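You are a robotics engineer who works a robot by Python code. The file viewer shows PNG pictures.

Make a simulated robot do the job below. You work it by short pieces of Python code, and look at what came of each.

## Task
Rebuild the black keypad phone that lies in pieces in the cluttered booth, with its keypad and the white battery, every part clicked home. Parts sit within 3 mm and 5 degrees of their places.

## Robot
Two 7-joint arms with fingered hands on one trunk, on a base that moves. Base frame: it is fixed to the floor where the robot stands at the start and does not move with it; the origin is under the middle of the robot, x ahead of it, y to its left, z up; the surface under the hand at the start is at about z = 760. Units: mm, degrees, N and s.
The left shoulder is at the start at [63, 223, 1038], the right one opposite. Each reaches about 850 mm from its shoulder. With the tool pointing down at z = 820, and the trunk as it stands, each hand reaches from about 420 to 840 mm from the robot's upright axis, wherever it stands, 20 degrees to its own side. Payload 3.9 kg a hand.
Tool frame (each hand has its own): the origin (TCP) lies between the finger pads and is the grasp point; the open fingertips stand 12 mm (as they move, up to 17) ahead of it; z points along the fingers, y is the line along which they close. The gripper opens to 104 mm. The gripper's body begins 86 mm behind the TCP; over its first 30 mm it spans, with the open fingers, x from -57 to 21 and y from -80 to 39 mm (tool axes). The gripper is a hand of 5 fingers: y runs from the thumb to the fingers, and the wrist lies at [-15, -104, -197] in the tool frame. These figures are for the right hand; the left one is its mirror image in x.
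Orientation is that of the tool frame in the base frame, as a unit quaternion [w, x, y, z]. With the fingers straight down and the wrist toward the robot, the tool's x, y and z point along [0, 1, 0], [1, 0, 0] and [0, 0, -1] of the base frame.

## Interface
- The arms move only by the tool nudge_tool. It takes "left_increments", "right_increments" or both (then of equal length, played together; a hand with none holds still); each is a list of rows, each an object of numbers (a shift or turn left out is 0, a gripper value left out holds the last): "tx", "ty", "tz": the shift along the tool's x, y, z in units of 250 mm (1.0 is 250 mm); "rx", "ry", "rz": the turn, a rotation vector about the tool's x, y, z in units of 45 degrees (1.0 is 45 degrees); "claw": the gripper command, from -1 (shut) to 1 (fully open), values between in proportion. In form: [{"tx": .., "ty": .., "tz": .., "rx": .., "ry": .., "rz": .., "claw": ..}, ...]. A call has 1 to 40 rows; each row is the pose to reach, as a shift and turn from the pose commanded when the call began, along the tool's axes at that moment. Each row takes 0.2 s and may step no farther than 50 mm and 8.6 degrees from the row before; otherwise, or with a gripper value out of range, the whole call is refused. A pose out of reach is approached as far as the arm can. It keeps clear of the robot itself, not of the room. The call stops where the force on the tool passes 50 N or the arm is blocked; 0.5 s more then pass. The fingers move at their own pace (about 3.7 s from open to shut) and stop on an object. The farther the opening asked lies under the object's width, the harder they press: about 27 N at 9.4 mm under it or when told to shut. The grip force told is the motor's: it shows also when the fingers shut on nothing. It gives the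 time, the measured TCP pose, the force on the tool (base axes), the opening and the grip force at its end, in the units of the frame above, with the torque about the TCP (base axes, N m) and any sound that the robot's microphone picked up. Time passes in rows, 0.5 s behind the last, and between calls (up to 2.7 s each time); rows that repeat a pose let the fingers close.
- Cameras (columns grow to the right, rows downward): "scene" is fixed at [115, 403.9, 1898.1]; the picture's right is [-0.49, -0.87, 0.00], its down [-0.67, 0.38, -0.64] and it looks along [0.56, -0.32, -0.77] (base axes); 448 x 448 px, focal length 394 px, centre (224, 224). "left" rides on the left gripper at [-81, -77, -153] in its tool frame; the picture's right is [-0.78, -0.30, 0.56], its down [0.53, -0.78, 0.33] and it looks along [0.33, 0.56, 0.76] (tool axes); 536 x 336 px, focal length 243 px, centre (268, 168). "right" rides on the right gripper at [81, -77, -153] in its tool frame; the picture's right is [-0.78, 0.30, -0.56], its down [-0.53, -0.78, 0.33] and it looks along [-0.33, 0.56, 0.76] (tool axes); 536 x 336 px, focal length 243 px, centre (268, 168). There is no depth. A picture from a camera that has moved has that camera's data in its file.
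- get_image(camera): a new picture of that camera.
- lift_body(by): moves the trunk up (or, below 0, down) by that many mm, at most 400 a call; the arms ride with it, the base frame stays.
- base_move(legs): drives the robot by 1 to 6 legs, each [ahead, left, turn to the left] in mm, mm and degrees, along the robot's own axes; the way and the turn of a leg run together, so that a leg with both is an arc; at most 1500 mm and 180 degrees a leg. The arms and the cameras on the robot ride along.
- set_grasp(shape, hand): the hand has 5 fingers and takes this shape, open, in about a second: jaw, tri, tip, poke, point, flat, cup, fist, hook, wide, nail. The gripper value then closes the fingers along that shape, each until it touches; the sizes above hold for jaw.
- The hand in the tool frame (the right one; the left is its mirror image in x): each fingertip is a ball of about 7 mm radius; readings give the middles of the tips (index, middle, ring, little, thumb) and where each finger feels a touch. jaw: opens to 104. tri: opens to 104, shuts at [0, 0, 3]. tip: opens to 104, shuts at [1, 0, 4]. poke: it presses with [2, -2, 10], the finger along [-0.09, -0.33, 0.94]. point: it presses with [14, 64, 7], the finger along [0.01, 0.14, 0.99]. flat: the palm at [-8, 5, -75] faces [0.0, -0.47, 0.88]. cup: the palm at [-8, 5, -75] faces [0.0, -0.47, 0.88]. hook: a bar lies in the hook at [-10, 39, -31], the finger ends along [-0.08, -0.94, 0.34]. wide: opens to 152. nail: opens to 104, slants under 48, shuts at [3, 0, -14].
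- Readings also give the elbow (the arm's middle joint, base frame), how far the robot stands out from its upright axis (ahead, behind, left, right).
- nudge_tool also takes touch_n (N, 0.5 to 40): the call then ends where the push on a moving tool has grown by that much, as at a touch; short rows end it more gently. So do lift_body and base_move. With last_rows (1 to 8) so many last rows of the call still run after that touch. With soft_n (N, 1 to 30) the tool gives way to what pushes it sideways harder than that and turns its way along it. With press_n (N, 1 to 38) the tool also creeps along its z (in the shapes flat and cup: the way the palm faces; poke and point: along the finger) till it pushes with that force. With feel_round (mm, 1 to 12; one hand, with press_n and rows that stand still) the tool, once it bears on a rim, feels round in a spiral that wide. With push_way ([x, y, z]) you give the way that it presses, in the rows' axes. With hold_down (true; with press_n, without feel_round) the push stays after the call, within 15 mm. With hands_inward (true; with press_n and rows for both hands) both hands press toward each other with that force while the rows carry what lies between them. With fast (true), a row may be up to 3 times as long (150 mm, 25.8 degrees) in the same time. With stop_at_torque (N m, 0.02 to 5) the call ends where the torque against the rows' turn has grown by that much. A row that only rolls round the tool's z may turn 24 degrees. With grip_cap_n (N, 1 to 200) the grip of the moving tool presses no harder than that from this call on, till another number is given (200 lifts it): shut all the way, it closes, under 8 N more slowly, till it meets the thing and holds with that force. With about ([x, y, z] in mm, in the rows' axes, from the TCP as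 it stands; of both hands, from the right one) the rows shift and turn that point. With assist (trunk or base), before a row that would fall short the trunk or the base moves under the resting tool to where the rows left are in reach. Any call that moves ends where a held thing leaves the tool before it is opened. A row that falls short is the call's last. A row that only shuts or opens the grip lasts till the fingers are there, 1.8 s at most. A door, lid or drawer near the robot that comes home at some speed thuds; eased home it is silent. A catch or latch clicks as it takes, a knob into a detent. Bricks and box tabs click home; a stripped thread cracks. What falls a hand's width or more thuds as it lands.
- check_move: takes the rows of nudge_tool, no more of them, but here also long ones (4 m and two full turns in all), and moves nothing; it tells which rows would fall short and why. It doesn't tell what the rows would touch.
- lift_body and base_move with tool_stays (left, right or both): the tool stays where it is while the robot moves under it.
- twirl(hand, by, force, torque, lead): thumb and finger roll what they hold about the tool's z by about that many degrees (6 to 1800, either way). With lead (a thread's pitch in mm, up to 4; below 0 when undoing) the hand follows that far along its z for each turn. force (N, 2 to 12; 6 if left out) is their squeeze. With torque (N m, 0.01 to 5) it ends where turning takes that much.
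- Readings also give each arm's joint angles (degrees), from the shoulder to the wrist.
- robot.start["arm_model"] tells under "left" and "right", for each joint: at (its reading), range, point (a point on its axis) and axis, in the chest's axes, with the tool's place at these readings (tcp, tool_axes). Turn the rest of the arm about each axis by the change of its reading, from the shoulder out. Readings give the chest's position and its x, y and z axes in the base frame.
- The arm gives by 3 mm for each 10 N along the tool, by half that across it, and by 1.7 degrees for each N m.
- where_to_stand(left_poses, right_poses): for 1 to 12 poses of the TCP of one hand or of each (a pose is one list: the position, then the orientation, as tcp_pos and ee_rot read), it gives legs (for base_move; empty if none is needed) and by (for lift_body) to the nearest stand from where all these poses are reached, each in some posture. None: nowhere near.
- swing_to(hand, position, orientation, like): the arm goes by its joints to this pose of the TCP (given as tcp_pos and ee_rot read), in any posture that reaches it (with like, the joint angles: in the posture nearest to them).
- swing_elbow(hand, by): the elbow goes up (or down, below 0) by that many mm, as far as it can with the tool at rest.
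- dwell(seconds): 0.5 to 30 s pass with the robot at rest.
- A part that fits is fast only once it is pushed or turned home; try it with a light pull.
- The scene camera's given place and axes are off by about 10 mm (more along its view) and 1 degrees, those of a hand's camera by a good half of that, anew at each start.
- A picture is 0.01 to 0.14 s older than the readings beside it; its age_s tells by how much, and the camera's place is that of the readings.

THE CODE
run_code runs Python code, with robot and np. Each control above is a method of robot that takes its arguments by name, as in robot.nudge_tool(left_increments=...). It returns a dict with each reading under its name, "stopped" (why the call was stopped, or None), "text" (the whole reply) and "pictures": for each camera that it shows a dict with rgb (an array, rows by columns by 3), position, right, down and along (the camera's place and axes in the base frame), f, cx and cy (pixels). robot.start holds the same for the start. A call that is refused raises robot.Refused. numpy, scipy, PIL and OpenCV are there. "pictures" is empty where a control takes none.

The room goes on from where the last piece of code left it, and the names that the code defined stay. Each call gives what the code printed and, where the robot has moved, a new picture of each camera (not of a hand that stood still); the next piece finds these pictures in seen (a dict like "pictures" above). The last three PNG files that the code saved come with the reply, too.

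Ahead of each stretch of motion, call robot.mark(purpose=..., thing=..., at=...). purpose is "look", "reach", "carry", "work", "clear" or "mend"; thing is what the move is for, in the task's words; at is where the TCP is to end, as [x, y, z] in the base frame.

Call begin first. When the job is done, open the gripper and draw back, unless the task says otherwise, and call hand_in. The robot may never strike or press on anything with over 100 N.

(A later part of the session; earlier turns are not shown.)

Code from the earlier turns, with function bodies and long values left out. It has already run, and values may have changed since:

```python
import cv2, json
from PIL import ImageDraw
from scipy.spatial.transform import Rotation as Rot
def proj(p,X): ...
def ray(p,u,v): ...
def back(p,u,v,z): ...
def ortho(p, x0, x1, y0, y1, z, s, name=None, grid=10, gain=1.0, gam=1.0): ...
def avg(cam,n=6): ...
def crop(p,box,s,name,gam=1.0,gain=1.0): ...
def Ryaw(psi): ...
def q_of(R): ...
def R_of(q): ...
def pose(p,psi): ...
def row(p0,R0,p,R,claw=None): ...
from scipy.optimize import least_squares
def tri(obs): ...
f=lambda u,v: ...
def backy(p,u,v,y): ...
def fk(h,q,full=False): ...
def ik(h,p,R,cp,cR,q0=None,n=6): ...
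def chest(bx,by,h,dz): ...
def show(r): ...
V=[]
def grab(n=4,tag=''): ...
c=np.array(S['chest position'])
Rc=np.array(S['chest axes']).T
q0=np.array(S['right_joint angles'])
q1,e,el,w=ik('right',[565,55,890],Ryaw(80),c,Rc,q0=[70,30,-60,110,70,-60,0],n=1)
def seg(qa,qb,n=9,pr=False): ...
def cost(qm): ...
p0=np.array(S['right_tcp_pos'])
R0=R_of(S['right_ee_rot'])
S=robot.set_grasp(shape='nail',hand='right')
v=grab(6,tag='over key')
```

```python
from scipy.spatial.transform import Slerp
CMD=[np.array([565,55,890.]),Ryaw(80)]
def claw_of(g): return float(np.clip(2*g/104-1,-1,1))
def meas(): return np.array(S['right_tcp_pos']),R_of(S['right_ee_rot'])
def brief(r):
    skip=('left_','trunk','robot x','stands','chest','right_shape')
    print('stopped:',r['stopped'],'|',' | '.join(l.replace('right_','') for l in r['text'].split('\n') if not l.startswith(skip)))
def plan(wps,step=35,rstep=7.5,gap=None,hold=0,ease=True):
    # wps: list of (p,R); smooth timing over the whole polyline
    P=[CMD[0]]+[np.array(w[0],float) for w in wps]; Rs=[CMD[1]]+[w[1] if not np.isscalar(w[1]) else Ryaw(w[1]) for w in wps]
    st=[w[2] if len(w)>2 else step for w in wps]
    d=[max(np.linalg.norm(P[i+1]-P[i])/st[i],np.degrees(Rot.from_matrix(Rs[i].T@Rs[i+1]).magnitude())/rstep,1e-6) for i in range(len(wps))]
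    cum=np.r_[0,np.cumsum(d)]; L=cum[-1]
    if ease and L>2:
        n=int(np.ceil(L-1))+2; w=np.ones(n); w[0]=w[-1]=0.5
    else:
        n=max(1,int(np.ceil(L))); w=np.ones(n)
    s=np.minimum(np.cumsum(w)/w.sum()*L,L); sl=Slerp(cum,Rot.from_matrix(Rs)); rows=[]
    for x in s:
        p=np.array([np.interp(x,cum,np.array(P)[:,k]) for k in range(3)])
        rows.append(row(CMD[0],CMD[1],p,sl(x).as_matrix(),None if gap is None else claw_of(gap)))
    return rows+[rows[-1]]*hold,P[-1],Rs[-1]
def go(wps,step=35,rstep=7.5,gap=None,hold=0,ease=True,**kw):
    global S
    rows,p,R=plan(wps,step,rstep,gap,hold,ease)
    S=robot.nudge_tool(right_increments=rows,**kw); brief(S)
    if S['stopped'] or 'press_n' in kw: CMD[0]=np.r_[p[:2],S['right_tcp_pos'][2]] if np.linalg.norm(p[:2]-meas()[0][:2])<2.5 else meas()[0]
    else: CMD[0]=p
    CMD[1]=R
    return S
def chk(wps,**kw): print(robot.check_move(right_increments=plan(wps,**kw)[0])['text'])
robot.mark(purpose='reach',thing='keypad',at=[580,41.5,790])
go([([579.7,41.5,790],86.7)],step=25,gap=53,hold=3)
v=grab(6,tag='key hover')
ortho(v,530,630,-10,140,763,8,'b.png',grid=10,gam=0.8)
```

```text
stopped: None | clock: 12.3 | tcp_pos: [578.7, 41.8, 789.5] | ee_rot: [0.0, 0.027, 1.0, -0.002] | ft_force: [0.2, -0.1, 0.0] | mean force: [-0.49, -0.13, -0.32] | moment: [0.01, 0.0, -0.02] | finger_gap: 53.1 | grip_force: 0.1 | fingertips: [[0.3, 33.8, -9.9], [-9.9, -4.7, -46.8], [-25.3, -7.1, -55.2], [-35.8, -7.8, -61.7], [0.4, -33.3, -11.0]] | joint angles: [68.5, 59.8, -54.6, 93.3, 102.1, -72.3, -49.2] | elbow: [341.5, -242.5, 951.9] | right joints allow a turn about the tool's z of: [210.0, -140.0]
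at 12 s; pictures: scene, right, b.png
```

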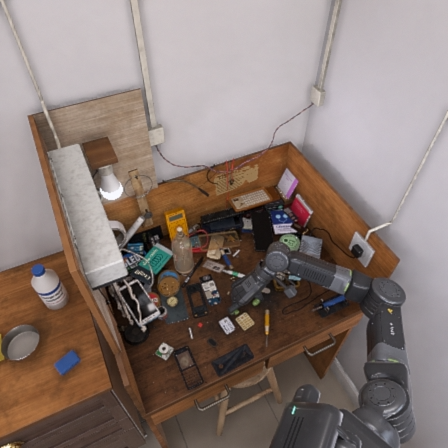

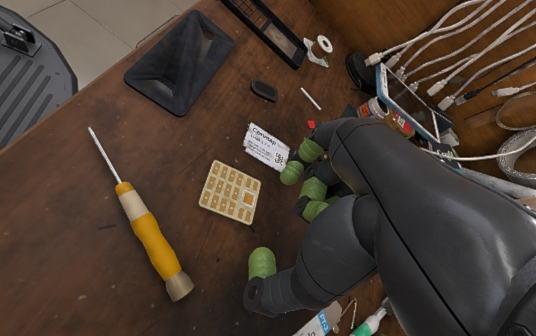

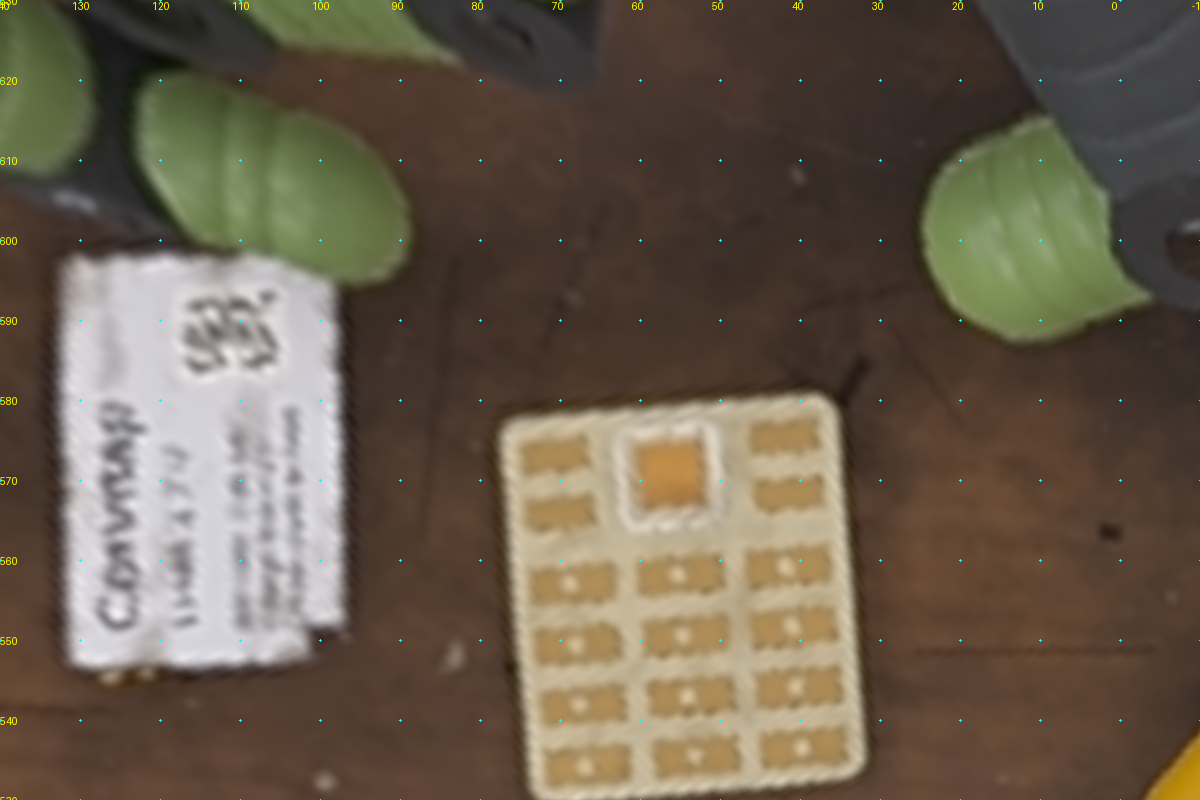

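```python
CAL=np.zeros(6); ZT=760.
def cor(v,cal=None):
    cal=CAL if cal is None else cal
    Rc_=Rot.from_matrix(np.stack([v['right'],v['down'],v['along']],1)).as_matrix()
    R=Rc_@Rot.from_rotvec(np.radians(cal[:3])).as_matrix()
    w=dict(v); w['position']=np.array(v['position'])+Rc_@cal[3:6]; w['right'],w['down'],w['along']=R.T
    return w
def orthof(p,x0,x1,y0,y1,z,s):
    xs=x1-(np.arange(int((x1-x0)*s))+.5)/s; ys=y1-(np.arange(int((y1-y0)*s))+.5)/s
    X,Y=np.meshgrid(xs,ys,indexing='ij')
    uv=proj(p,np.stack([X,Y,np.full_like(X,z)],-1)).astype(np.float32)-0.5
    return cv2.remap(np.array(p['rgb']).astype(np.float32),uv[...,0],uv[...,1],cv2.INTER_CUBIC),X,Y
def woodmask(im,s):
    b=cv2.GaussianBlur(im,(0,0),2*s); r,g,bl=b[...,0],b[...,1],b[...,2]
    m=(r>g*1.12)&(g>bl*0.98)&(r<150)&(r>25)&(r<g*1.9)
    return cv2.erode(m.astype(np.uint8),np.ones((int(6*s),)*2,np.uint8))>0
def match(i,j,box=(440,760,-150,400),s=2,h=20,srch=14,thr=0.7):
    out=[]; ims=[]
    for k in (i,j):
        im,X,Y=orthof(cor(V[k]),*box,ZT,s); g=np.log(np.clip(im.mean(2),3,None)+10)
        ims.append((cv2.GaussianBlur(g,(0,0),0.9*s)-cv2.GaussianBlur(g,(0,0),3*s),woodmask(im,s)))
    (a,ma),(b,mb)=ims
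    mk=cv2.erode((ma&mb).astype(np.uint8),np.ones((2*h+1,)*2,np.uint8)); e=h+srch+1
    mk[:e]=0;mk[-e:]=0;mk[:,:e]=0;mk[:,-e:]=0
    pts=cv2.goodFeaturesToTrack(a,150,0.004,h,mask=mk,blockSize=9)
    if pts is None: return out
    for u,w in pts[:,0].astype(int):
        r=cv2.matchTemplate(b[w-h-srch:w+h+srch+1,u-h-srch:u+h+srch+1],a[w-h:w+h+1,u-h:u+h+1],cv2.TM_CCOEFF_NORMED)
        _,mx,_,(x,y)=cv2.minMaxLoc(r)
        if mx<thr or min(x,y)<1 or max(x,y)>2*srch-1: continue
        gx=(r[y,x+1]-r[y,x-1])/2;gy=(r[y+1,x]-r[y-1,x])/2
        H=np.array([[r[y,x+1]+r[y,x-1]-2*mx,(r[y+1,x+1]+r[y-1,x-1]-r[y+1,x-1]-r[y-1,x+1])/4],[0,r[y+1,x]+r[y-1,x]-2*mx]]);H[1,0]=H[0,1]
        if np.linalg.eigvalsh(-H)[0]<0.015: continue
        d=-np.linalg.solve(H,[gx,gy]); dx=x-srch+d[0];dy=y-srch+d[1]
        Pa=np.array([X[w,u],Y[w,u],ZT]);Pb=Pa-np.array([dy/s,dx/s,0])
        out.append((i,j,proj(cor(V[i]),Pa),proj(cor(V[j]),Pb),mx,Pa,Pb))
    return out
def calib(M,zfix=None,pr=True):
    global CAL,ZT
    def res(x):
        W={k:cor(V[k],x[:6]) for k in set([m[0] for m in M]+[m[1] for m in M])}
        r=[(back(W[m[0]],*m[2],x[6])-back(W[m[1]],*m[3],x[6]))[:2] for m in M]
        return np.r_[np.ravel(r)/0.3,x[:3]/0.5,x[3:6]/5,(x[6]-(zfix or 760))/(0.05 if zfix else 5)]
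    s=least_squares(res,np.r_[CAL,ZT],loss='soft_l1',x_scale=[.1,.1,.1,1,1,1,1])
    CAL=s.x[:6];ZT=s.x[6]
    print('cal',s.x,'sd',np.sqrt(np.diag(np.linalg.inv(s.jac.T@s.jac))),'med',np.median(np.abs(s.fun[:-7]))*0.3,len(M))
    r=s.fun[:-7].reshape(-1,2)*0.3
    if pr:
      for ij in sorted(set((m[0],m[1]) for m in M)):
        k=[n for n,m in enumerate(M) if (m[0],m[1])==ij]; print(ij,len(k),np.median(r[k],0),r[k].std(0))
print([v['tag'] for v in V])
for it in range(2):
    M=sum([match(i,j) for i,j in [(0,1),(0,3),(1,3),(3,4),(0,4)]],[]); calib(M)
v=grab(6,tag='key hover2')
ortho(cor(v),510,610,-10,140,ZT+2.5,8,'b.png',grid=10,gam=0.8)
```

```text
['start', 'base', 'over key jaw', 'over key', 'key hover']
cal [  0.08  -0.61  -0.71   2.06  -3.15   2.11 761.26] sd [0.01 0.01 0.01 1.78 1.04 2.43 3.21] med 0.38375009142210104 590
(0, 1) 111 [ 0.13 -0.14] [0.3  0.41]
(0, 3) 141 [ 0.5  -0.16] [0.54 0.44]
(0, 4) 108 [-1.32 -0.1 ] [0.67 0.54]
(1, 3) 111 [0.43 0.19] [0.45 0.43]
(3, 4) 119 [-1.89  0.11] [0.25 0.41]
cal [  0.07  -0.62  -0.71   2.81  -3.7    1.11 762.65] sd [0.01 0.01 0.01 1.84 1.08 2.52 3.33] med 0.4118092024206135 612
(0, 1) 110 [ 0.14 -0.18] [0.31 0.47]
(0, 3) 140 [ 0.51 -0.15] [0.55 0.44]
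(0, 4) 116 [-1.32 -0.07] [0.71 0.64]
(1, 3) 124 [0.41 0.1 ] [0.44 0.52]
(3, 4) 122 [-1.89  0.09] [0.23 0.46]
at 12 s; pictures: b.png
```

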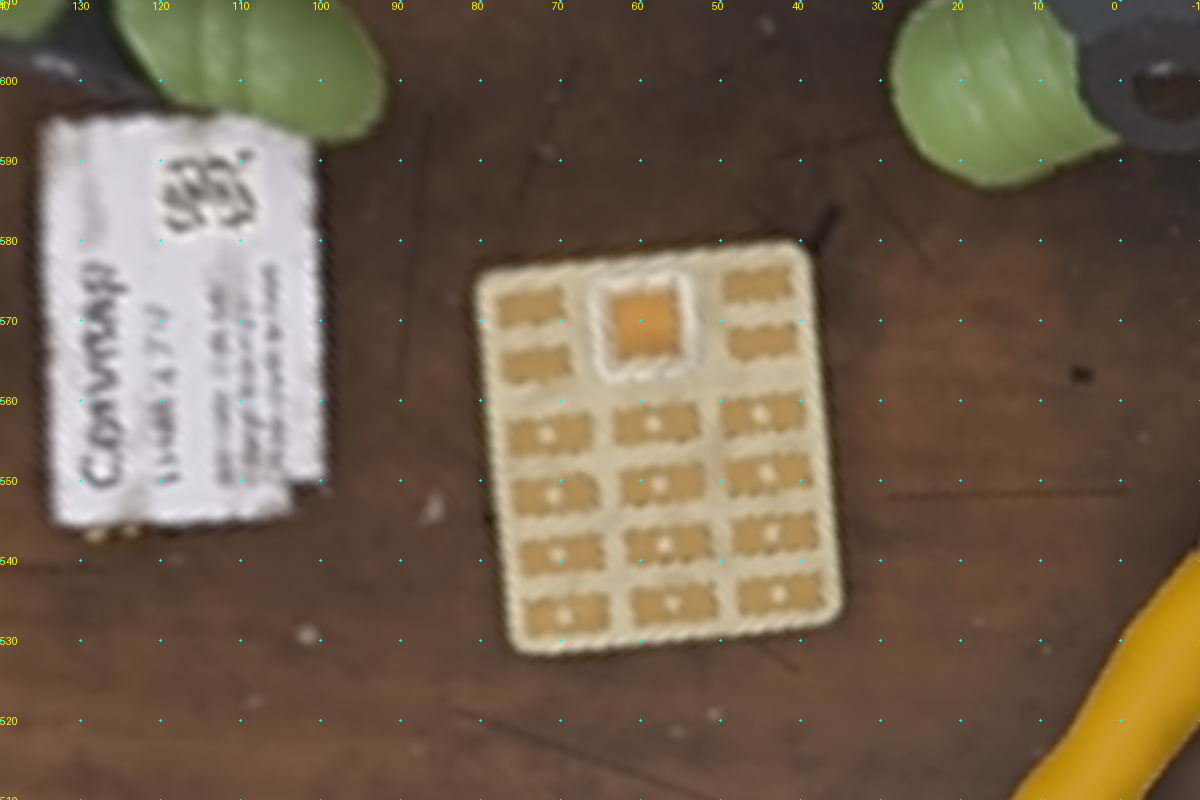

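```python
def cor(v,cal=None,dl=None):
    cal=CAL if cal is None else cal; dl=v.get('dl',np.zeros(6)) if dl is None else dl
    if 'Rc' not in v: v['Rc']=Rot.from_matrix(np.stack([v['right'],v['down'],v['along']],1)).as_matrix()
    Rd=Rot.from_rotvec(np.radians(dl[:3])).as_matrix()
    R=Rd@v['Rc']@Rot.from_rotvec(np.radians(cal[:3])).as_matrix()
    w={k:v[k] for k in ('rgb','f','cx','cy','tips','tag')}
    w['position']=Rd@(np.array(v['position'])+v['Rc']@cal[3:6]-v['tcp'])+v['tcp']+dl[3:]; w['right'],w['down'],w['along']=R.T
    w['tcp']=v['tcp']+dl[3:]; w['R']=Rd@v['R']
    return w
def backv(p,uv,z):
    uv=np.asarray(uv,float)
    d=p['along']+(uv[:,:1]-p['cx'])/p['f']*p['right']+(uv[:,1:]-p['cy'])/p['f']*p['down']
    return p['position']+d*((z-p['position'][2])/d[:,2])[:,None]
TPRI=[np.zeros(3),np.ones(3)*4]
def calib(M,zfix=None,pr=False):
    global CAL,ZT
    ks=sorted(set([m[0] for m in M]+[m[1] for m in M])); G={}
    for m in M: G.setdefault((m[0],m[1]),[]).append(np.r_[m[2],m[3]])
    G={k:np.array(g) for k,g in G.items()}
    def res(x):
        D=x[7:].reshape(-1,6); W={k:cor(V[k],x[:6],D[n]) for n,k in enumerate(ks)}
        r=[(proj(W[j],backv(W[i],g[:,:2],x[6]))-g[:,2:]).ravel()/0.25 for (i,j),g in G.items()]
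        r=np.concatenate(r); r=np.sign(r)*np.sqrt(2*(np.sqrt(1+r*r)-1))
        return np.r_[r,x[:3]/0.5,(x[3:6]-TPRI[0])/TPRI[1],(x[6]-(zfix or 760))/(0.3 if zfix else 5),(D/[.12,.12,.12,.6,.6,.6]).ravel()]
    s=least_squares(res,np.r_[CAL,ZT,np.ravel([V[k].get('dl',np.zeros(6)) for k in ks])])
    CAL=s.x[:6];ZT=s.x[6]
    for n,k in enumerate(ks):
        V[k]['dl']=s.x[7+6*n:13+6*n]
        if pr: print(k,V[k]['tag'],V[k]['dl'])
    print('cal',s.x[:7],'sd',np.sqrt(np.diag(np.linalg.inv(s.jac.T@s.jac)))[:7],'med px',np.median(np.abs(s.fun[:2*len(M)]))*0.25,len(M))
for v in V: print(v['tag'],v['tcp'],v['R'].T@(v['position']-v['tcp']),v['R'].T@v['along']*100,v['R'].T@v['right']*100)
calib(M,pr=True)
def overlay(w,box,s,name,pts=(),circ=(),polys=(),gam=0.8,gain=1):
    I=crop(w,box,s,name,gam,gain);D=ImageDraw.Draw(I); o=np.array(box[:2])
    for X in pts:
        u=(proj(w,X)-o)*s; D.ellipse([u[0]-2,u[1]-2,u[0]+2,u[1]+2],fill=(255,0,0))
    for X,r in circ:
        d=X-w['position'];d/=np.linalg.norm(d);a=np.cross(d,[0,0,1.]);a/=np.linalg.norm(a);b=np.cross(d,a)
        t=np.linspace(0,2*np.pi,40)[:,None];u=(proj(w,X+r*(a*np.cos(t)+b*np.sin(t)))-o)*s; D.line([tuple(x) for x in u],fill=(255,0,0))
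    for n,Pl in enumerate(polys):
        u=(proj(w,Pl)-o)*s; D.line([tuple(x) for x in u]+[tuple(u[0])],fill=[(255,0,0),(0,255,255),(255,255,0),(255,0,255),(0,255,0)][n%5])
    I.save(name)
for k,n in [(5,'a.png'),(3,'b.png')]:
    w=cor(V[k]); tips=[w['tcp']+w['R']@t for t in w['tips']]
    overlay(w,(200,120,360,330),5,n,pts=tips,circ=[(t,7) for t in tips])
```

```text
start [ 436.8  -12.3 1077.2] [  80.67  -76.1  -151.73] [-33.27  55.49  76.24] [-77.64  29.78 -55.55]
base [ 449.5  278.9 1077.4] [  81.7   -75.89 -152.11] [-33.42  55.25  76.35] [-77.8   29.56 -55.45]
over key jaw [565.9  55.2 889.2] [  82.53  -76.31 -153.12] [-33.39  55.71  76.02] [-77.69  29.4  -55.66]
over key [565.9  55.1 889.3] [  82.53  -76.31 -153.02] [-33.4   55.71  76.03] [-77.69  29.4  -55.67]
key hover [578.7  41.8 789.5] [  80.47  -77.16 -151.1 ] [-33.6   55.69  75.96] [-77.6   29.34 -55.84]
key hover2 [578.7  41.8 789.5] [  80.47  -77.16 -151.1 ] [-33.6   55.69  75.96] [-77.6   29.34 -55.84]
0 start [ 0.09 -0.01 -0.05 -0.13  0.41  0.21]
1 base [-0.04 -0.07  0.06  0.18 -0.44  0.49]
3 over key [-0.07 -0.08 -0.01  0.82 -0.54 -0.39]
4 key hover [-0.02  0.07  0.03 -0.86  0.57 -0.35]
cal [  0.37  -0.39  -0.46   2.13  -0.51   3.67 762.23] sd [0.11 0.08 0.14 1.83 1.22 2.44 3.15] med px 0.053129356469889776 612
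at 12 s; pictures: a.png, b.png
```

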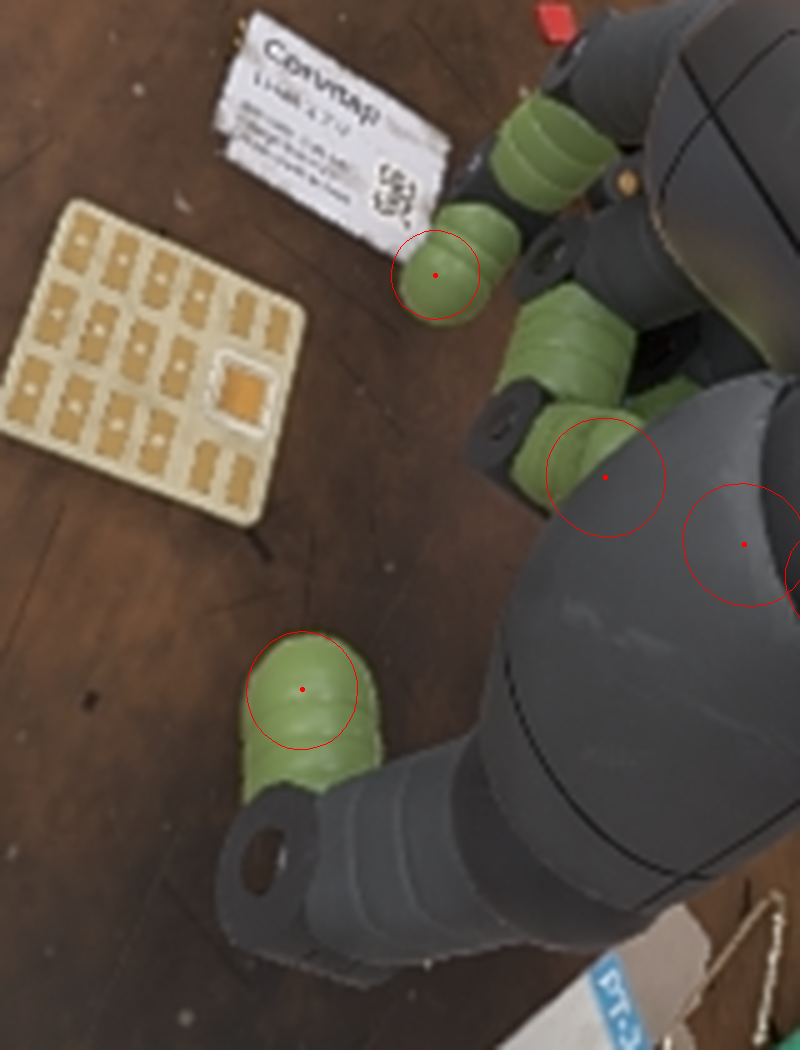

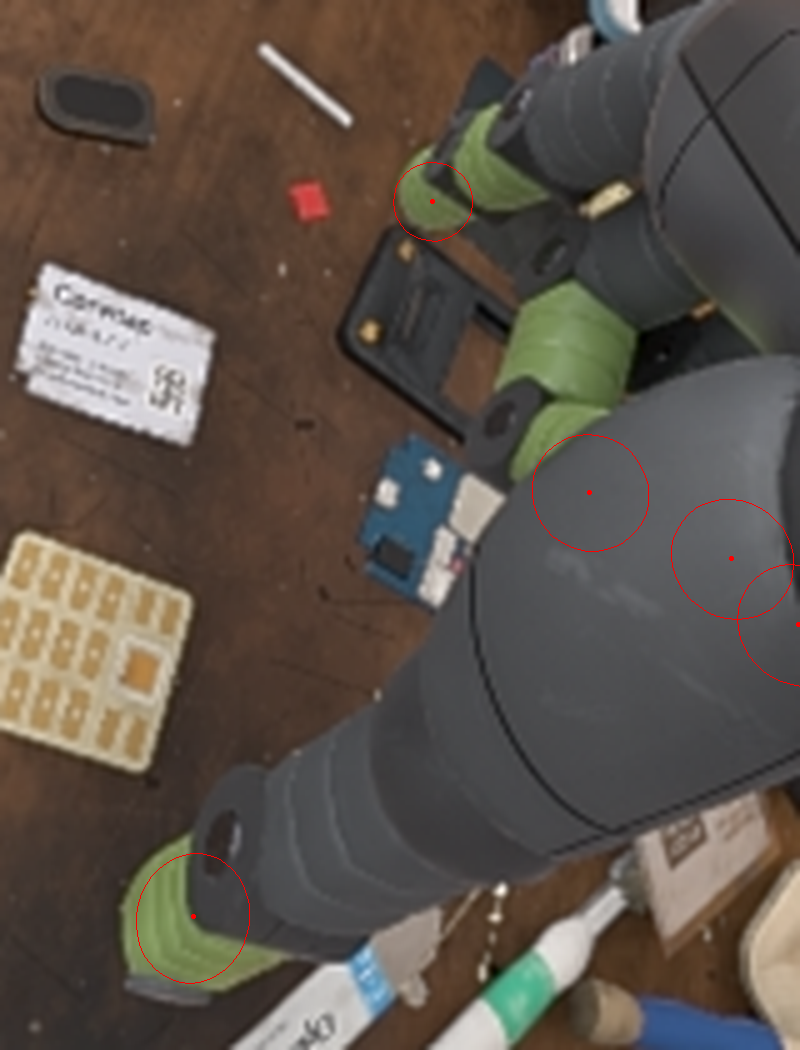

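```python
# re-parametrise: true tool pose per view + fixed mount
MT=np.array([81.2,-76.7,-152.6]); MR=Rot.from_matrix([v['R'].T@cor(v,np.zeros(6),np.zeros(6))['R']@v['R'].T@v['Rc'] for v in V]).mean().as_matrix()
def prep(v):
    if 'raw' in v: return
    Rc_=Rot.from_matrix(np.stack([v['right'],v['down'],v['along']],1)).as_matrix()
    v['raw']=(v['tcp'].copy(),v['R'].copy(),np.array(v['position']),Rc_)
    R=Rot.from_matrix([v['R'],Rc_@MR.T]).mean().as_matrix()
    t=0.6*v['tcp']+0.4*(v['position']-R@MT)
    v['tcp']=t;v['R']=R;v['Rc']=R@MR;v['position']=t+R@MT;v['dl']=np.zeros(6)
for v in V: prep(v)
def grab(n=6,tag=''):
    p=avg('right',n); v=dict(p); v['tcp']=np.array(S['right_tcp_pos']); v['R']=R_of(S['right_ee_rot']); v['tag']=tag; v['tips']=np.array(S['right_fingertips']); v['cmd']=(CMD[0].copy(),CMD[1].copy()); prep(v); V.append(v); return v
calib(M,pr=True); V[5]['dl']=V[4]['dl']
def samp(w,X,blur=0):
    g=np.array(w['rgb'],np.float32)
    if blur: g=cv2.GaussianBlur(g,(0,0),blur)
    uv=proj(w,X).astype(np.float32)-0.5
    return cv2.remap(g,uv[...,0],uv[...,1],cv2.INTER_CUBIC)
def height(i,j,cx,cy,hx,hy,zr=(-2,14)):
    wi,wj=cor(V[i]),cor(V[j]); best=[]
    X,Y=np.meshgrid(np.arange(cx-hx,cx+hx,.5),np.arange(cy-hy,cy+hy,.5),indexing='ij')
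    P0=np.stack([X,Y,np.full_like(X,ZT+2)],-1); a=cv2.GaussianBlur(samp(wi,P0),(0,0),1.5); a=a-cv2.GaussianBlur(a,(0,0),8)
    zs=np.arange(*zr,0.1)
    for z in zs:
        Pz=wi['position']+(P0-wi['position'])*(ZT+z-wi['position'][2])/(ZT+2-wi['position'][2])
        b=cv2.GaussianBlur(samp(wj,Pz),(0,0),1.5); b=b-cv2.GaussianBlur(b,(0,0),8)
        best.append((a*b).sum()/np.sqrt((a*a).sum()*(b*b).sum()))
    return round(zs[np.argmax(best)],1),round(float(max(best)),2)
print('key',height(3,0,581,42,20,17))
print('bat',height(4,1,570,115,20,12),height(4,0,570,115,20,12))
print('cover',height(3,1,470,197,10,10),height(3,1,470,205,30,20),height(4,0,470,197,10,10))
print('board',height(3,1,668,104,12,18),height(0,1,725,92,14,18),height(0,1,692,106,12,8))
print('mid',height(3,1,646,152,6,6),height(3,1,654,184,6,6))
print('shell grid',height(3,1,482,281,14,12),'window',height(3,1,540,280,18,12),'post',height(3,1,461,314,5,5))
ortho(cor(V[5]),510,610,-10,140,ZT+2.5,8,'b.png',grid=10,gam=0.8)
```

```text
0 start [ 0.08  0.03  0.01 -0.13  0.22  0.02]
1 base [-0.03  0.    0.01  0.19 -0.28  0.21]
3 over key [-0.01 -0.06 -0.    0.11 -0.15  0.35]
4 key hover [ 0.04  0.03  0.01 -0.17  0.21 -0.62]
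cal [  0.31  -0.37  -0.4    1.85  -0.68   3.7  762.47] sd [0.11 0.08 0.14 1.83 1.22 2.44 3.15] med px 0.05443913113600764 612
key (np.float64(2.2), 0.93)
bat (np.float64(5.1), 0.86) (np.float64(5.3), 0.91)
cover (np.float64(1.2), 0.48) (np.float64(2.1), 0.73) (np.float64(-0.8), 0.23)
board (np.float64(3.3), 0.89) (np.float64(3.4), 0.93) (np.float64(3.1), 0.96)
mid (np.float64(5.2), 0.89) (np.float64(5.6), 0.89)
shell grid (np.float64(0.6), 0.79) window (np.float64(0.9), 0.93) post (np.float64(12.1), 0.59)
at 12 s; pictures: b.png
```

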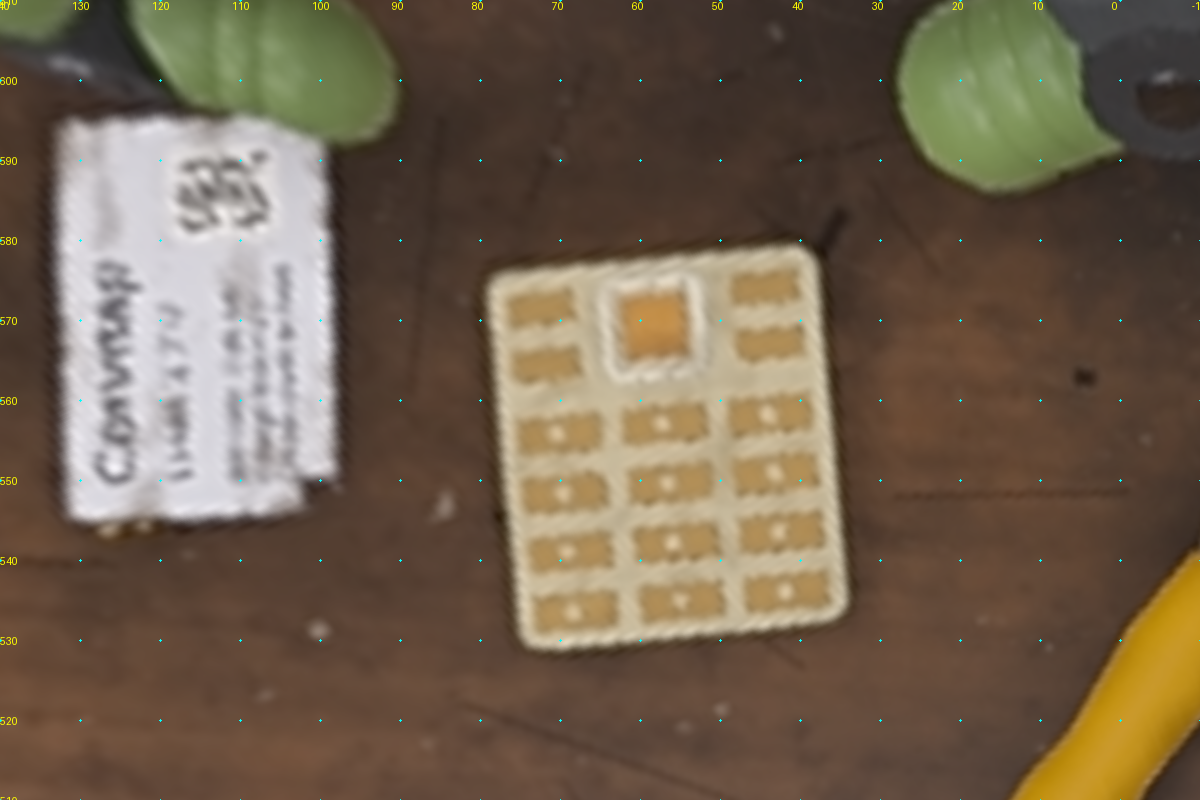

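```python
robot.mark(purpose='reach',thing='keypad',at=[554,56,757])
go([([556,55,776],94.5,15),([554.2,55.8,764],95.4,8)],gap=49,hold=0)
v=grab(6,tag='key astride')
def addview(refs,pr=False,zfix=None,**kw):
    global M
    j=len(V)-1
    new=sum([match(i,j,**kw) for i in refs],[]); print('matches',len(new)); M=M+new; calib(M,pr=pr,zfix=zfix); w=cor(V[j]); print('view',j,'tcp',w['tcp'],'cmd',CMD[0],'dl',V[j]['dl'],'psi',np.degrees(np.arctan2(w['R'][1,1],w['R'][0,1]))); return w
w=addview([3,4])
tips=[w['tcp']+w['R']@t for t in w['tips']]; print(tips)
overlay(w,(190,120,350,320),6,'a.png',pts=[tips[0],tips[4]]+[np.r_[t[:2],ZT] for t in (tips[0],tips[4])],circ=[(tips[0],7),(tips[4],7)])
ortho(w,510,610,-10,140,ZT+2.3,8,'b.png',grid=10,gam=0.8)
```

```text
stopped: None | clock: 13.7 | tcp_pos: [554.0, 56.0, 764.5] | ee_rot: [-0.001, -0.044, 0.999, -0.001] | ft_force: [-0.1, -0.2, -0.8] | moment: [0.0, 0.04, -0.02] | finger_gap: 49.6 | grip_force: 0.0 | fingertips: [[1.0, 31.4, -13.4], [-9.9, -4.7, -46.8], [-25.7, -7.1, -55.8], [-35.8, -7.8, -61.7], [1.0, -31.9, -14.0]] | joint angles: [65.6, 58.7, -55.4, 95.4, 102.6, -72.8, -55.2] | elbow: [342.3, -240.1, 940.5] | right joints allow a turn about the tool's z of: [190.0, -140.0]
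matches 186
cal [  0.31  -0.37  -0.41   1.9   -0.73   4.06 762.86] sd [0.1  0.08 0.13 1.81 1.2  2.42 3.14] med px 0.051700975422759414 798
view 6 tcp [553.72  55.9  763.47] cmd [554.2  55.8 764. ] dl [ 0.01 -0.03  0.02  0.01  0.19 -0.68] psi 95.14308008449147
[array([549.93,  87.14, 776.74]), array([564.06,  52.31, 810.27]), array([580.02,  51.37, 819.25]), array([590.15,  51.6 , 825.14]), array([555.6,  24.1, 777.6])]
at 14 s; pictures: scene, right, a.png, b.png
```

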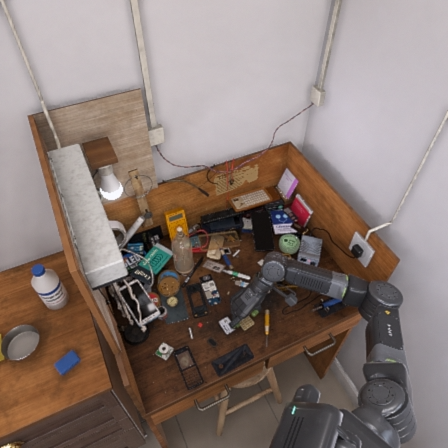

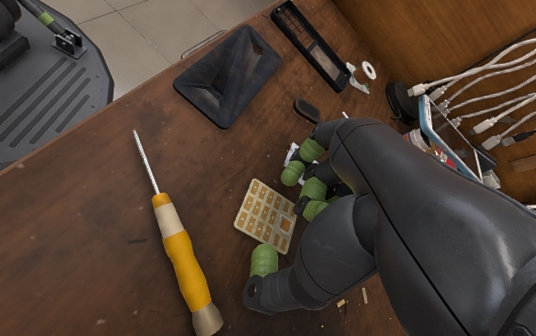

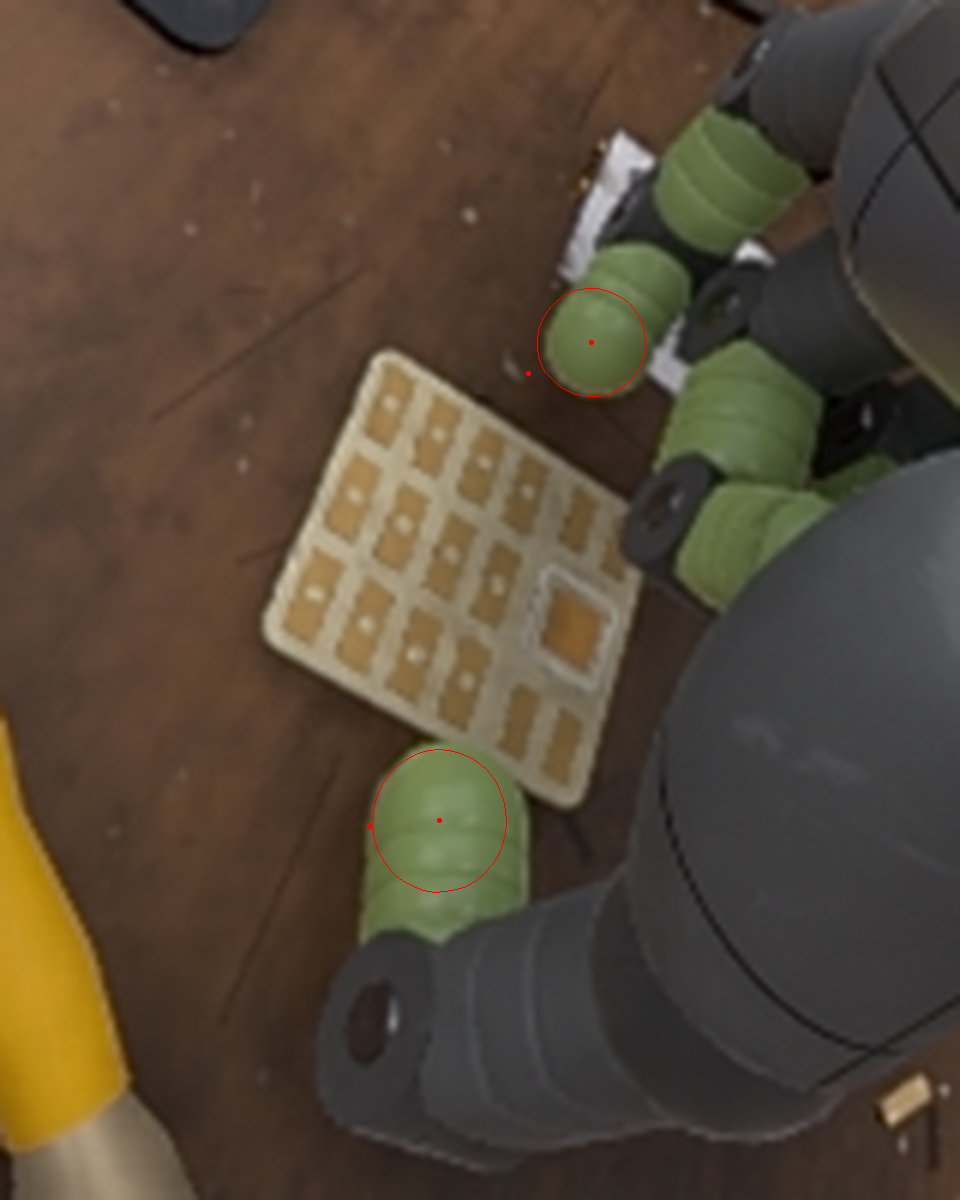

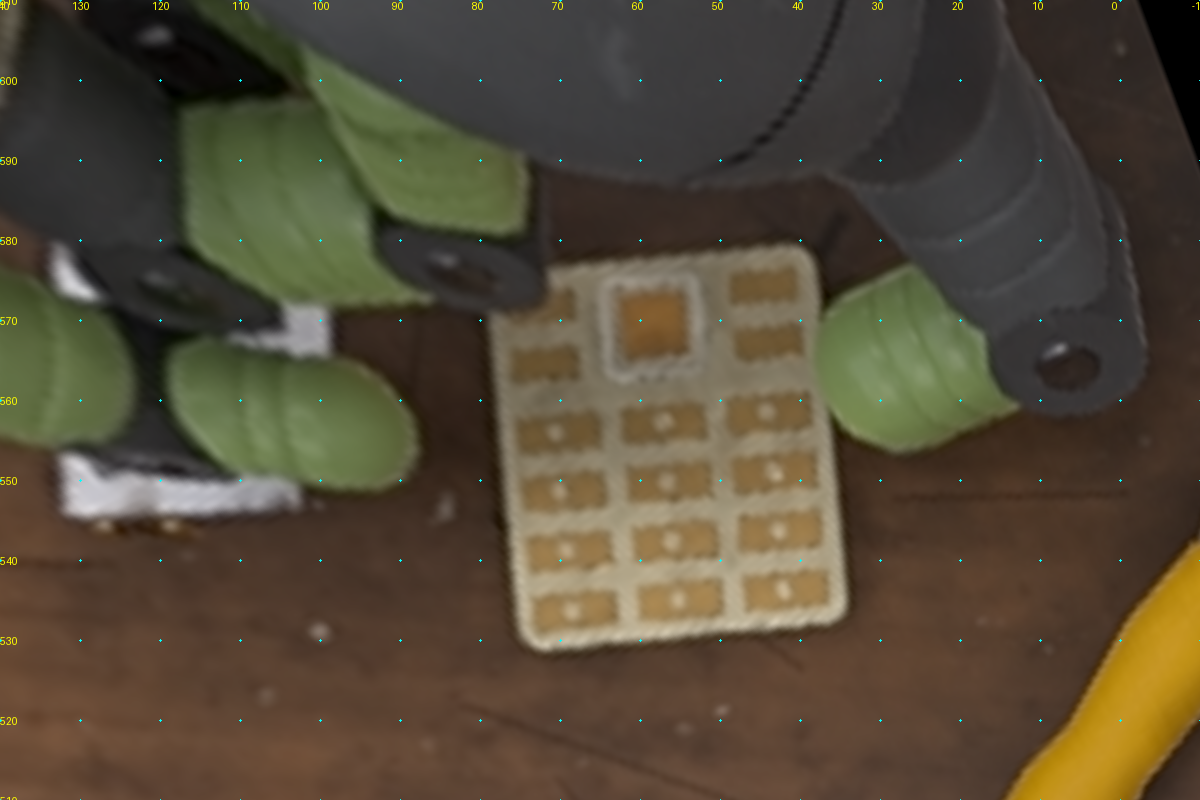

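```python
go([([555.6,55.8,762],95.4)],hold=4,press_n=3)
v=grab(6,tag='key down'); w=addview([4,6])
tips=[w['tcp']+w['R']@t for t in w['tips']]; print(tips[0],tips[4])
```

```text
stopped: None | clock: 15.0 | tcp_pos: [555.0, 55.4, 755.9] | ee_rot: [-0.001, -0.044, 0.999, -0.001] | ft_force: [-0.8, -0.4, 1.0] | mean force: [0.28, -0.06, -0.15] | moment: [0.01, 0.01, 0.02] | finger_gap: 49.4 | grip_force: 0.1 | fingertips: [[1.0, 31.4, -13.4], [-9.9, -4.7, -46.8], [-24.6, -7.6, -55.0], [-36.8, -8.8, -62.1], [1.0, -31.9, -14.0]] | joint angles: [64.9, 58.3, -55.6, 94.6, 102.3, -72.2, -56.1] | elbow: [342.7, -239.0, 935.8] | right joints allow a turn about the tool's z of: [190.0, -130.0]
matches 172
cal [  0.31  -0.37  -0.42   1.94  -0.72   4.03 762.84] sd [0.1  0.07 0.13 1.8  1.19 2.42 3.14] med px 0.0480048853393265 970
view 7 tcp [555.59  55.49 755.55] cmd [555.6  55.8 755.9] dl [ 0.01 -0.05  0.01 -0.    0.23  0.11] psi 95.12104695170049
[551.79  86.73 768.81] [557.44  23.68 769.68]
at 15 s; pictures: scene, right
```

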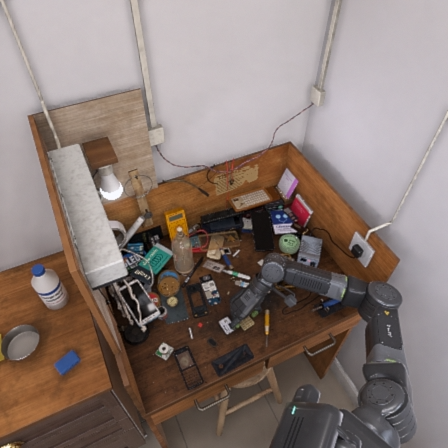

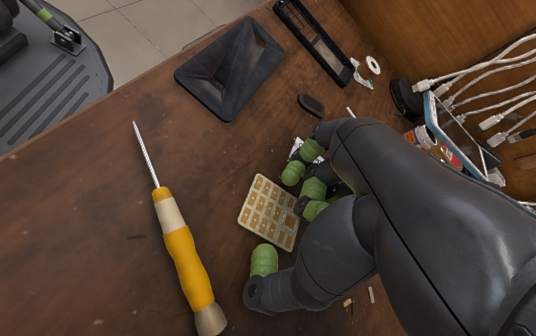

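```python
go([([555.6,55.8,755.9],95.4)],hold=4,press_n=3)
v=grab(6,tag='key down2'); w=addview([4,6])
tips=[w['tcp']+w['R']@t for t in w['tips']]; print(tips[0],tips[4])
```

```text
stopped: None | clock: 16.4 | tcp_pos: [555.3, 55.4, 755.8] | ee_rot: [0.0, -0.048, 0.999, 0.0] | ft_force: [0.4, 0.1, 3.0] | mean force: [0.13, -0.45, 2.53] | moment: [0.02, 0.0, -0.01] | finger_gap: 49.2 | grip_force: 0.0 | fingertips: [[1.0, 31.4, -13.4], [-9.9, -4.7, -46.8], [-24.6, -7.6, -55.0], [-36.8, -8.8, -62.1], [1.0, -31.9, -14.0]] | touch: [[3.0, 30.8, -6.1], -, -, -, [-2.2, -26.9, -5.1]] | joint angles: [64.7, 58.1, -55.5, 94.3, 102.5, -72.2, -56.7] | elbow: [339.5, -236.9, 937.7] | right joints allow a turn about the tool's z of: [200.0, -130.0]
matches 169
cal [  0.31  -0.37  -0.43   2.03  -0.69   4.16 762.89] sd [0.1  0.07 0.13 1.8  1.18 2.41 3.13] med px 0.04705716826206821 1139
view 8 tcp [555.56  55.55 754.91] cmd [555.6  55.8 755.8] dl [-0.03 -0.04 -0.01  0.2   0.56 -0.3 ] psi 95.45176930117313
[551.59  86.72 768.29] [557.6   23.71 768.93]
at 16 s; pictures: scene
```

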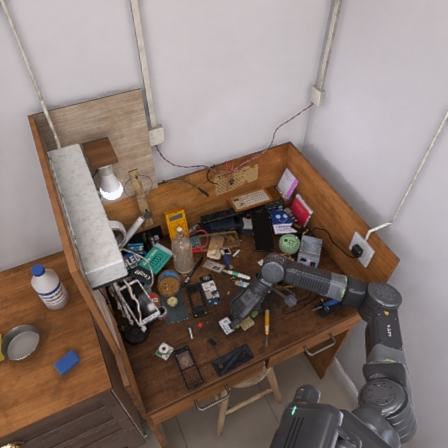

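```python
go([(CMD[0],CMD[1])],gap=0,hold=3,press_n=3,grip_cap_n=5)
v=grab(6,tag='key shut'); w=addview([4,6],zfix=760.4)
tips=[w['tcp']+w['R']@t for t in w['tips']]; print(tips[0],tips[4])
overlay(w,(190,120,350,320),6,'a.png',pts=[tips[0],tips[4]],circ=[(tips[0],7),(tips[4],7)])
ortho(w,510,610,-10,140,ZT+2.3,8,'b.png',grid=10,gam=0.8)
```

```text
stopped: None | clock: 18.8 | tcp_pos: [555.1, 56.6, 753.3] | ee_rot: [-0.001, -0.048, 0.999, 0.0] | ft_force: [-0.7, 1.0, 2.5] | mean force: [0.15, 0.67, 2.73] | moment: [0.02, -0.01, 0.0] | finger_gap: 35.0 | grip_force: 4.5 | fingertips: [[2.2, 24.3, -14.1], [-8.5, -2.7, -57.2], [-25.0, -6.1, -63.6], [-35.8, -5.5, -69.2], [2.2, -27.4, -15.2]] | touch: [[-1.3, 19.8, -8.5], -, -, -, [-0.8, -20.5, -6.7]] | joint angles: [64.6, 58.1, -55.5, 94.2, 102.5, -72.2, -56.7] | elbow: [339.5, -236.9, 937.7] | right joints allow a turn about the tool's z of: [200.0, -130.0]
matches 171
cal [  0.29  -0.36  -0.41   0.57   0.11   5.73 760.42] sd [0.1  0.07 0.13 0.5  0.56 0.59 0.3 ] med px 0.04514998301448006 1310
view 9 tcp [555.38  55.71 753.96] cmd [555.6  55.8 753.3] dl [-0.   -0.03 -0.1   0.37 -0.89  0.55] psi 95.44922963445157
[550.9   79.71 768.03] [555.81  28.24 769.2 ]
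at 19 s; pictures: scene, right, a.png, b.png
```

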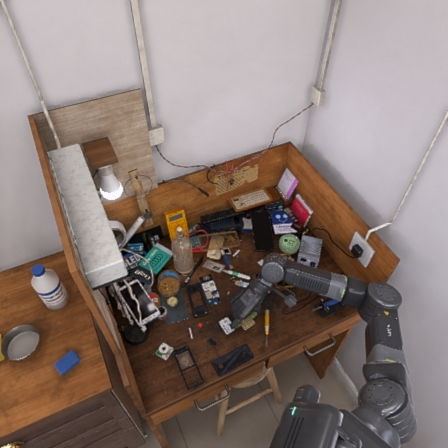

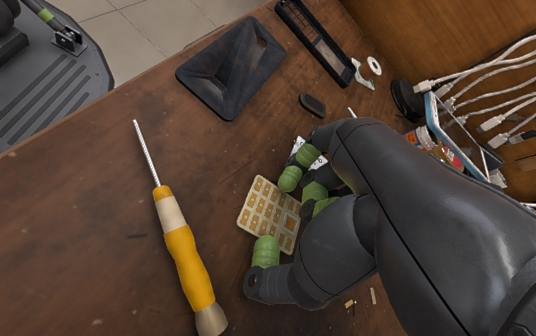

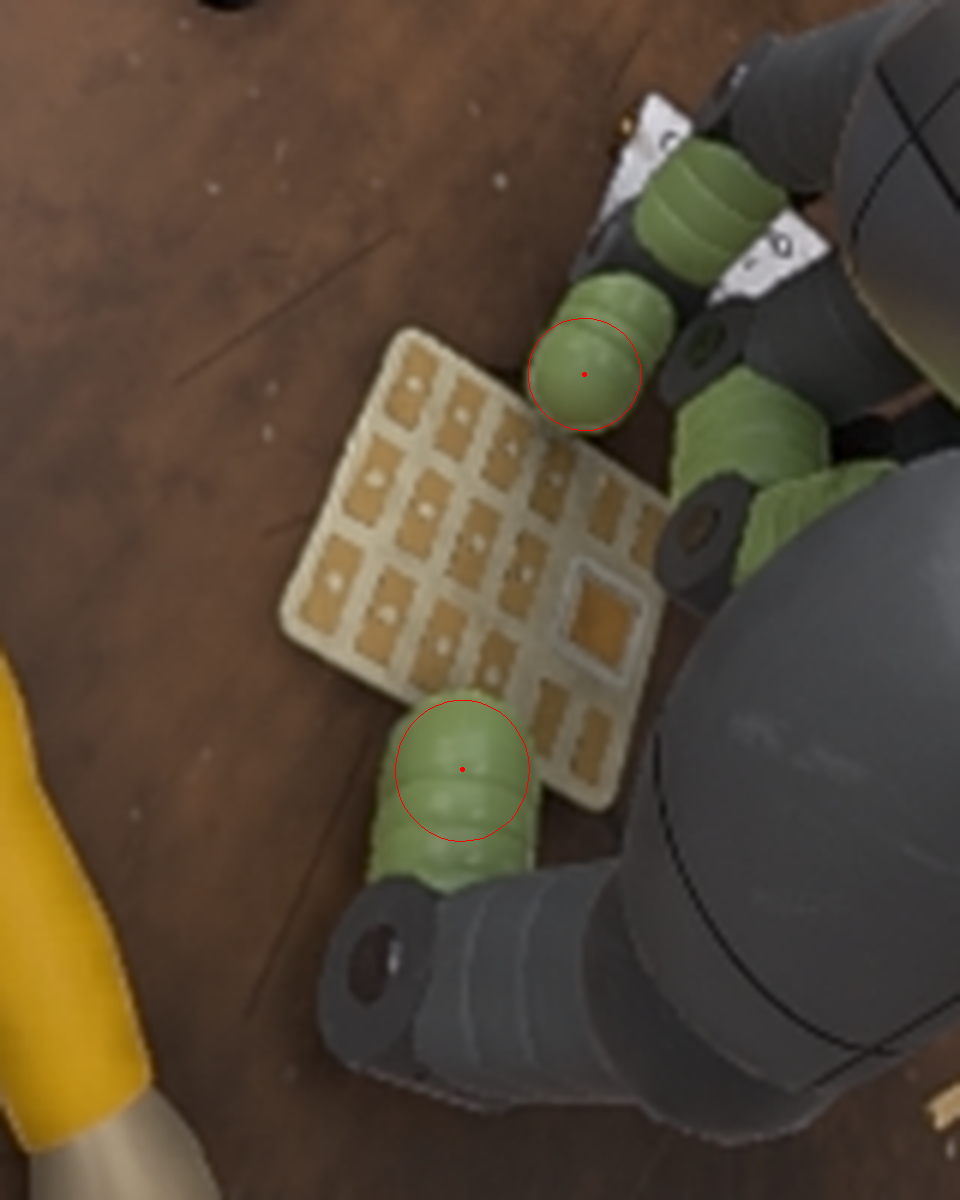

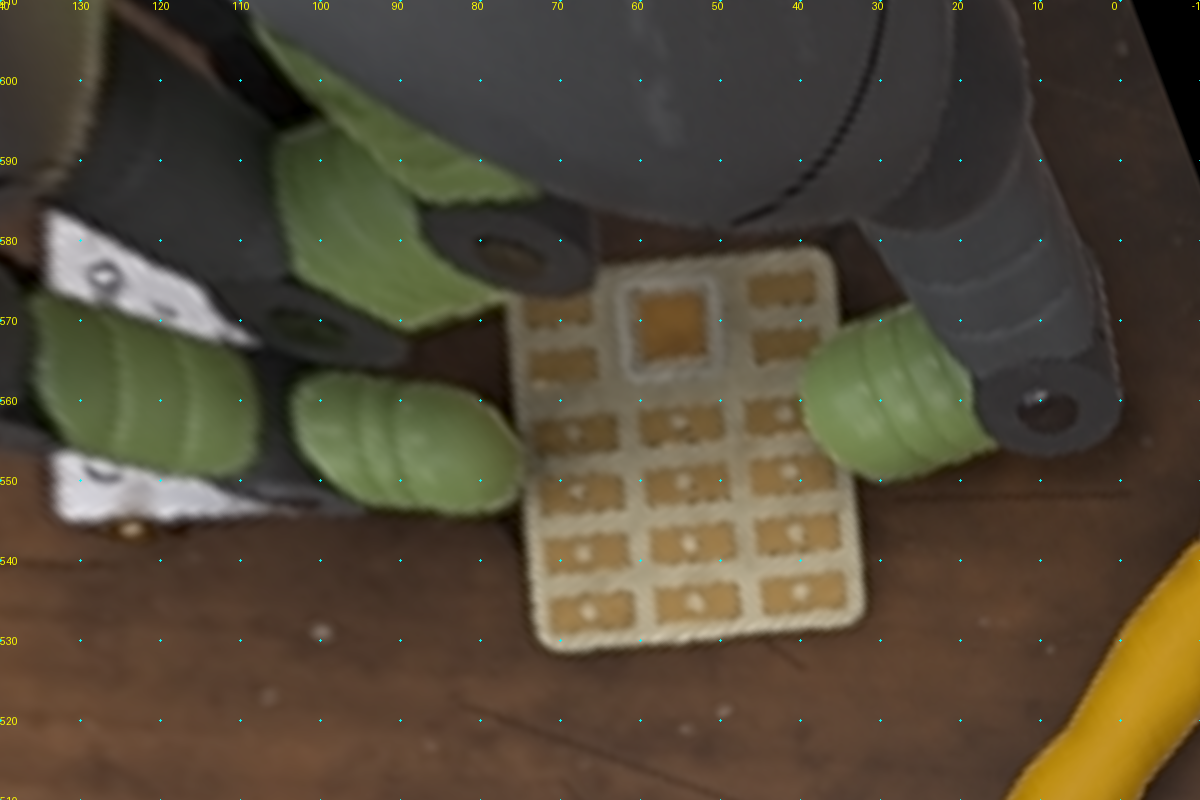

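```python
robot.mark(purpose='carry',thing='keypad',at=[488,282,785])
go([([555.6,55.8,778],95.4,8),([548,80,788],94,20),([495,258,790],86,30),([488,282,785],85,15)])
v=grab(8,tag='key over shell'); w=addview([1,3,4],zfix=760.4)
ortho(w,440,600,220,340,ZT+1,7,'a.png',grid=10,gam=0.55,gain=1.3)
crop(w,(170,100,370,320),5,'b.png',0.6,1.2)
```

```text
stopped: None | clock: 22.2 | tcp_pos: [488.1, 282.0, 784.6] | ee_rot: [-0.001, 0.042, 0.999, 0.001] | ft_force: [0.1, -0.9, 0.3] | moment: [0.0, -0.05, 0.01] | finger_gap: 34.7 | grip_force: 4.8 | fingertips: [[1.8, 23.4, -13.4], [-8.5, -2.7, -57.2], [-25.1, -5.0, -64.2], [-35.8, -5.5, -69.2], [2.8, -27.1, -13.9]] | touch: [[-0.7, 20.0, -8.5], -, -, -, [-2.2, -21.2, -7.5]] | joint angles: [72.8, 32.7, -64.7, 106.5, 74.2, -67.8, -7.0] | elbow: [418.2, -110.2, 912.3] | right joints allow a turn about the tool's z of: [160.0, -170.0]
matches 46
cal [  0.31  -0.37  -0.42   0.64   0.2    5.83 760.42] sd [0.08 0.06 0.1  0.44 0.48 0.52 0.3 ] med px 0.04499743578417767 1356
view 10 tcp [488.29 281.85 784.14] cmd [488. 282. 785.] dl [ 0.03  0.04 -0.02  0.06  0.22 -0.03] psi 85.25143281398583
at 22 s; pictures: scene, right, a.png, b.png
```

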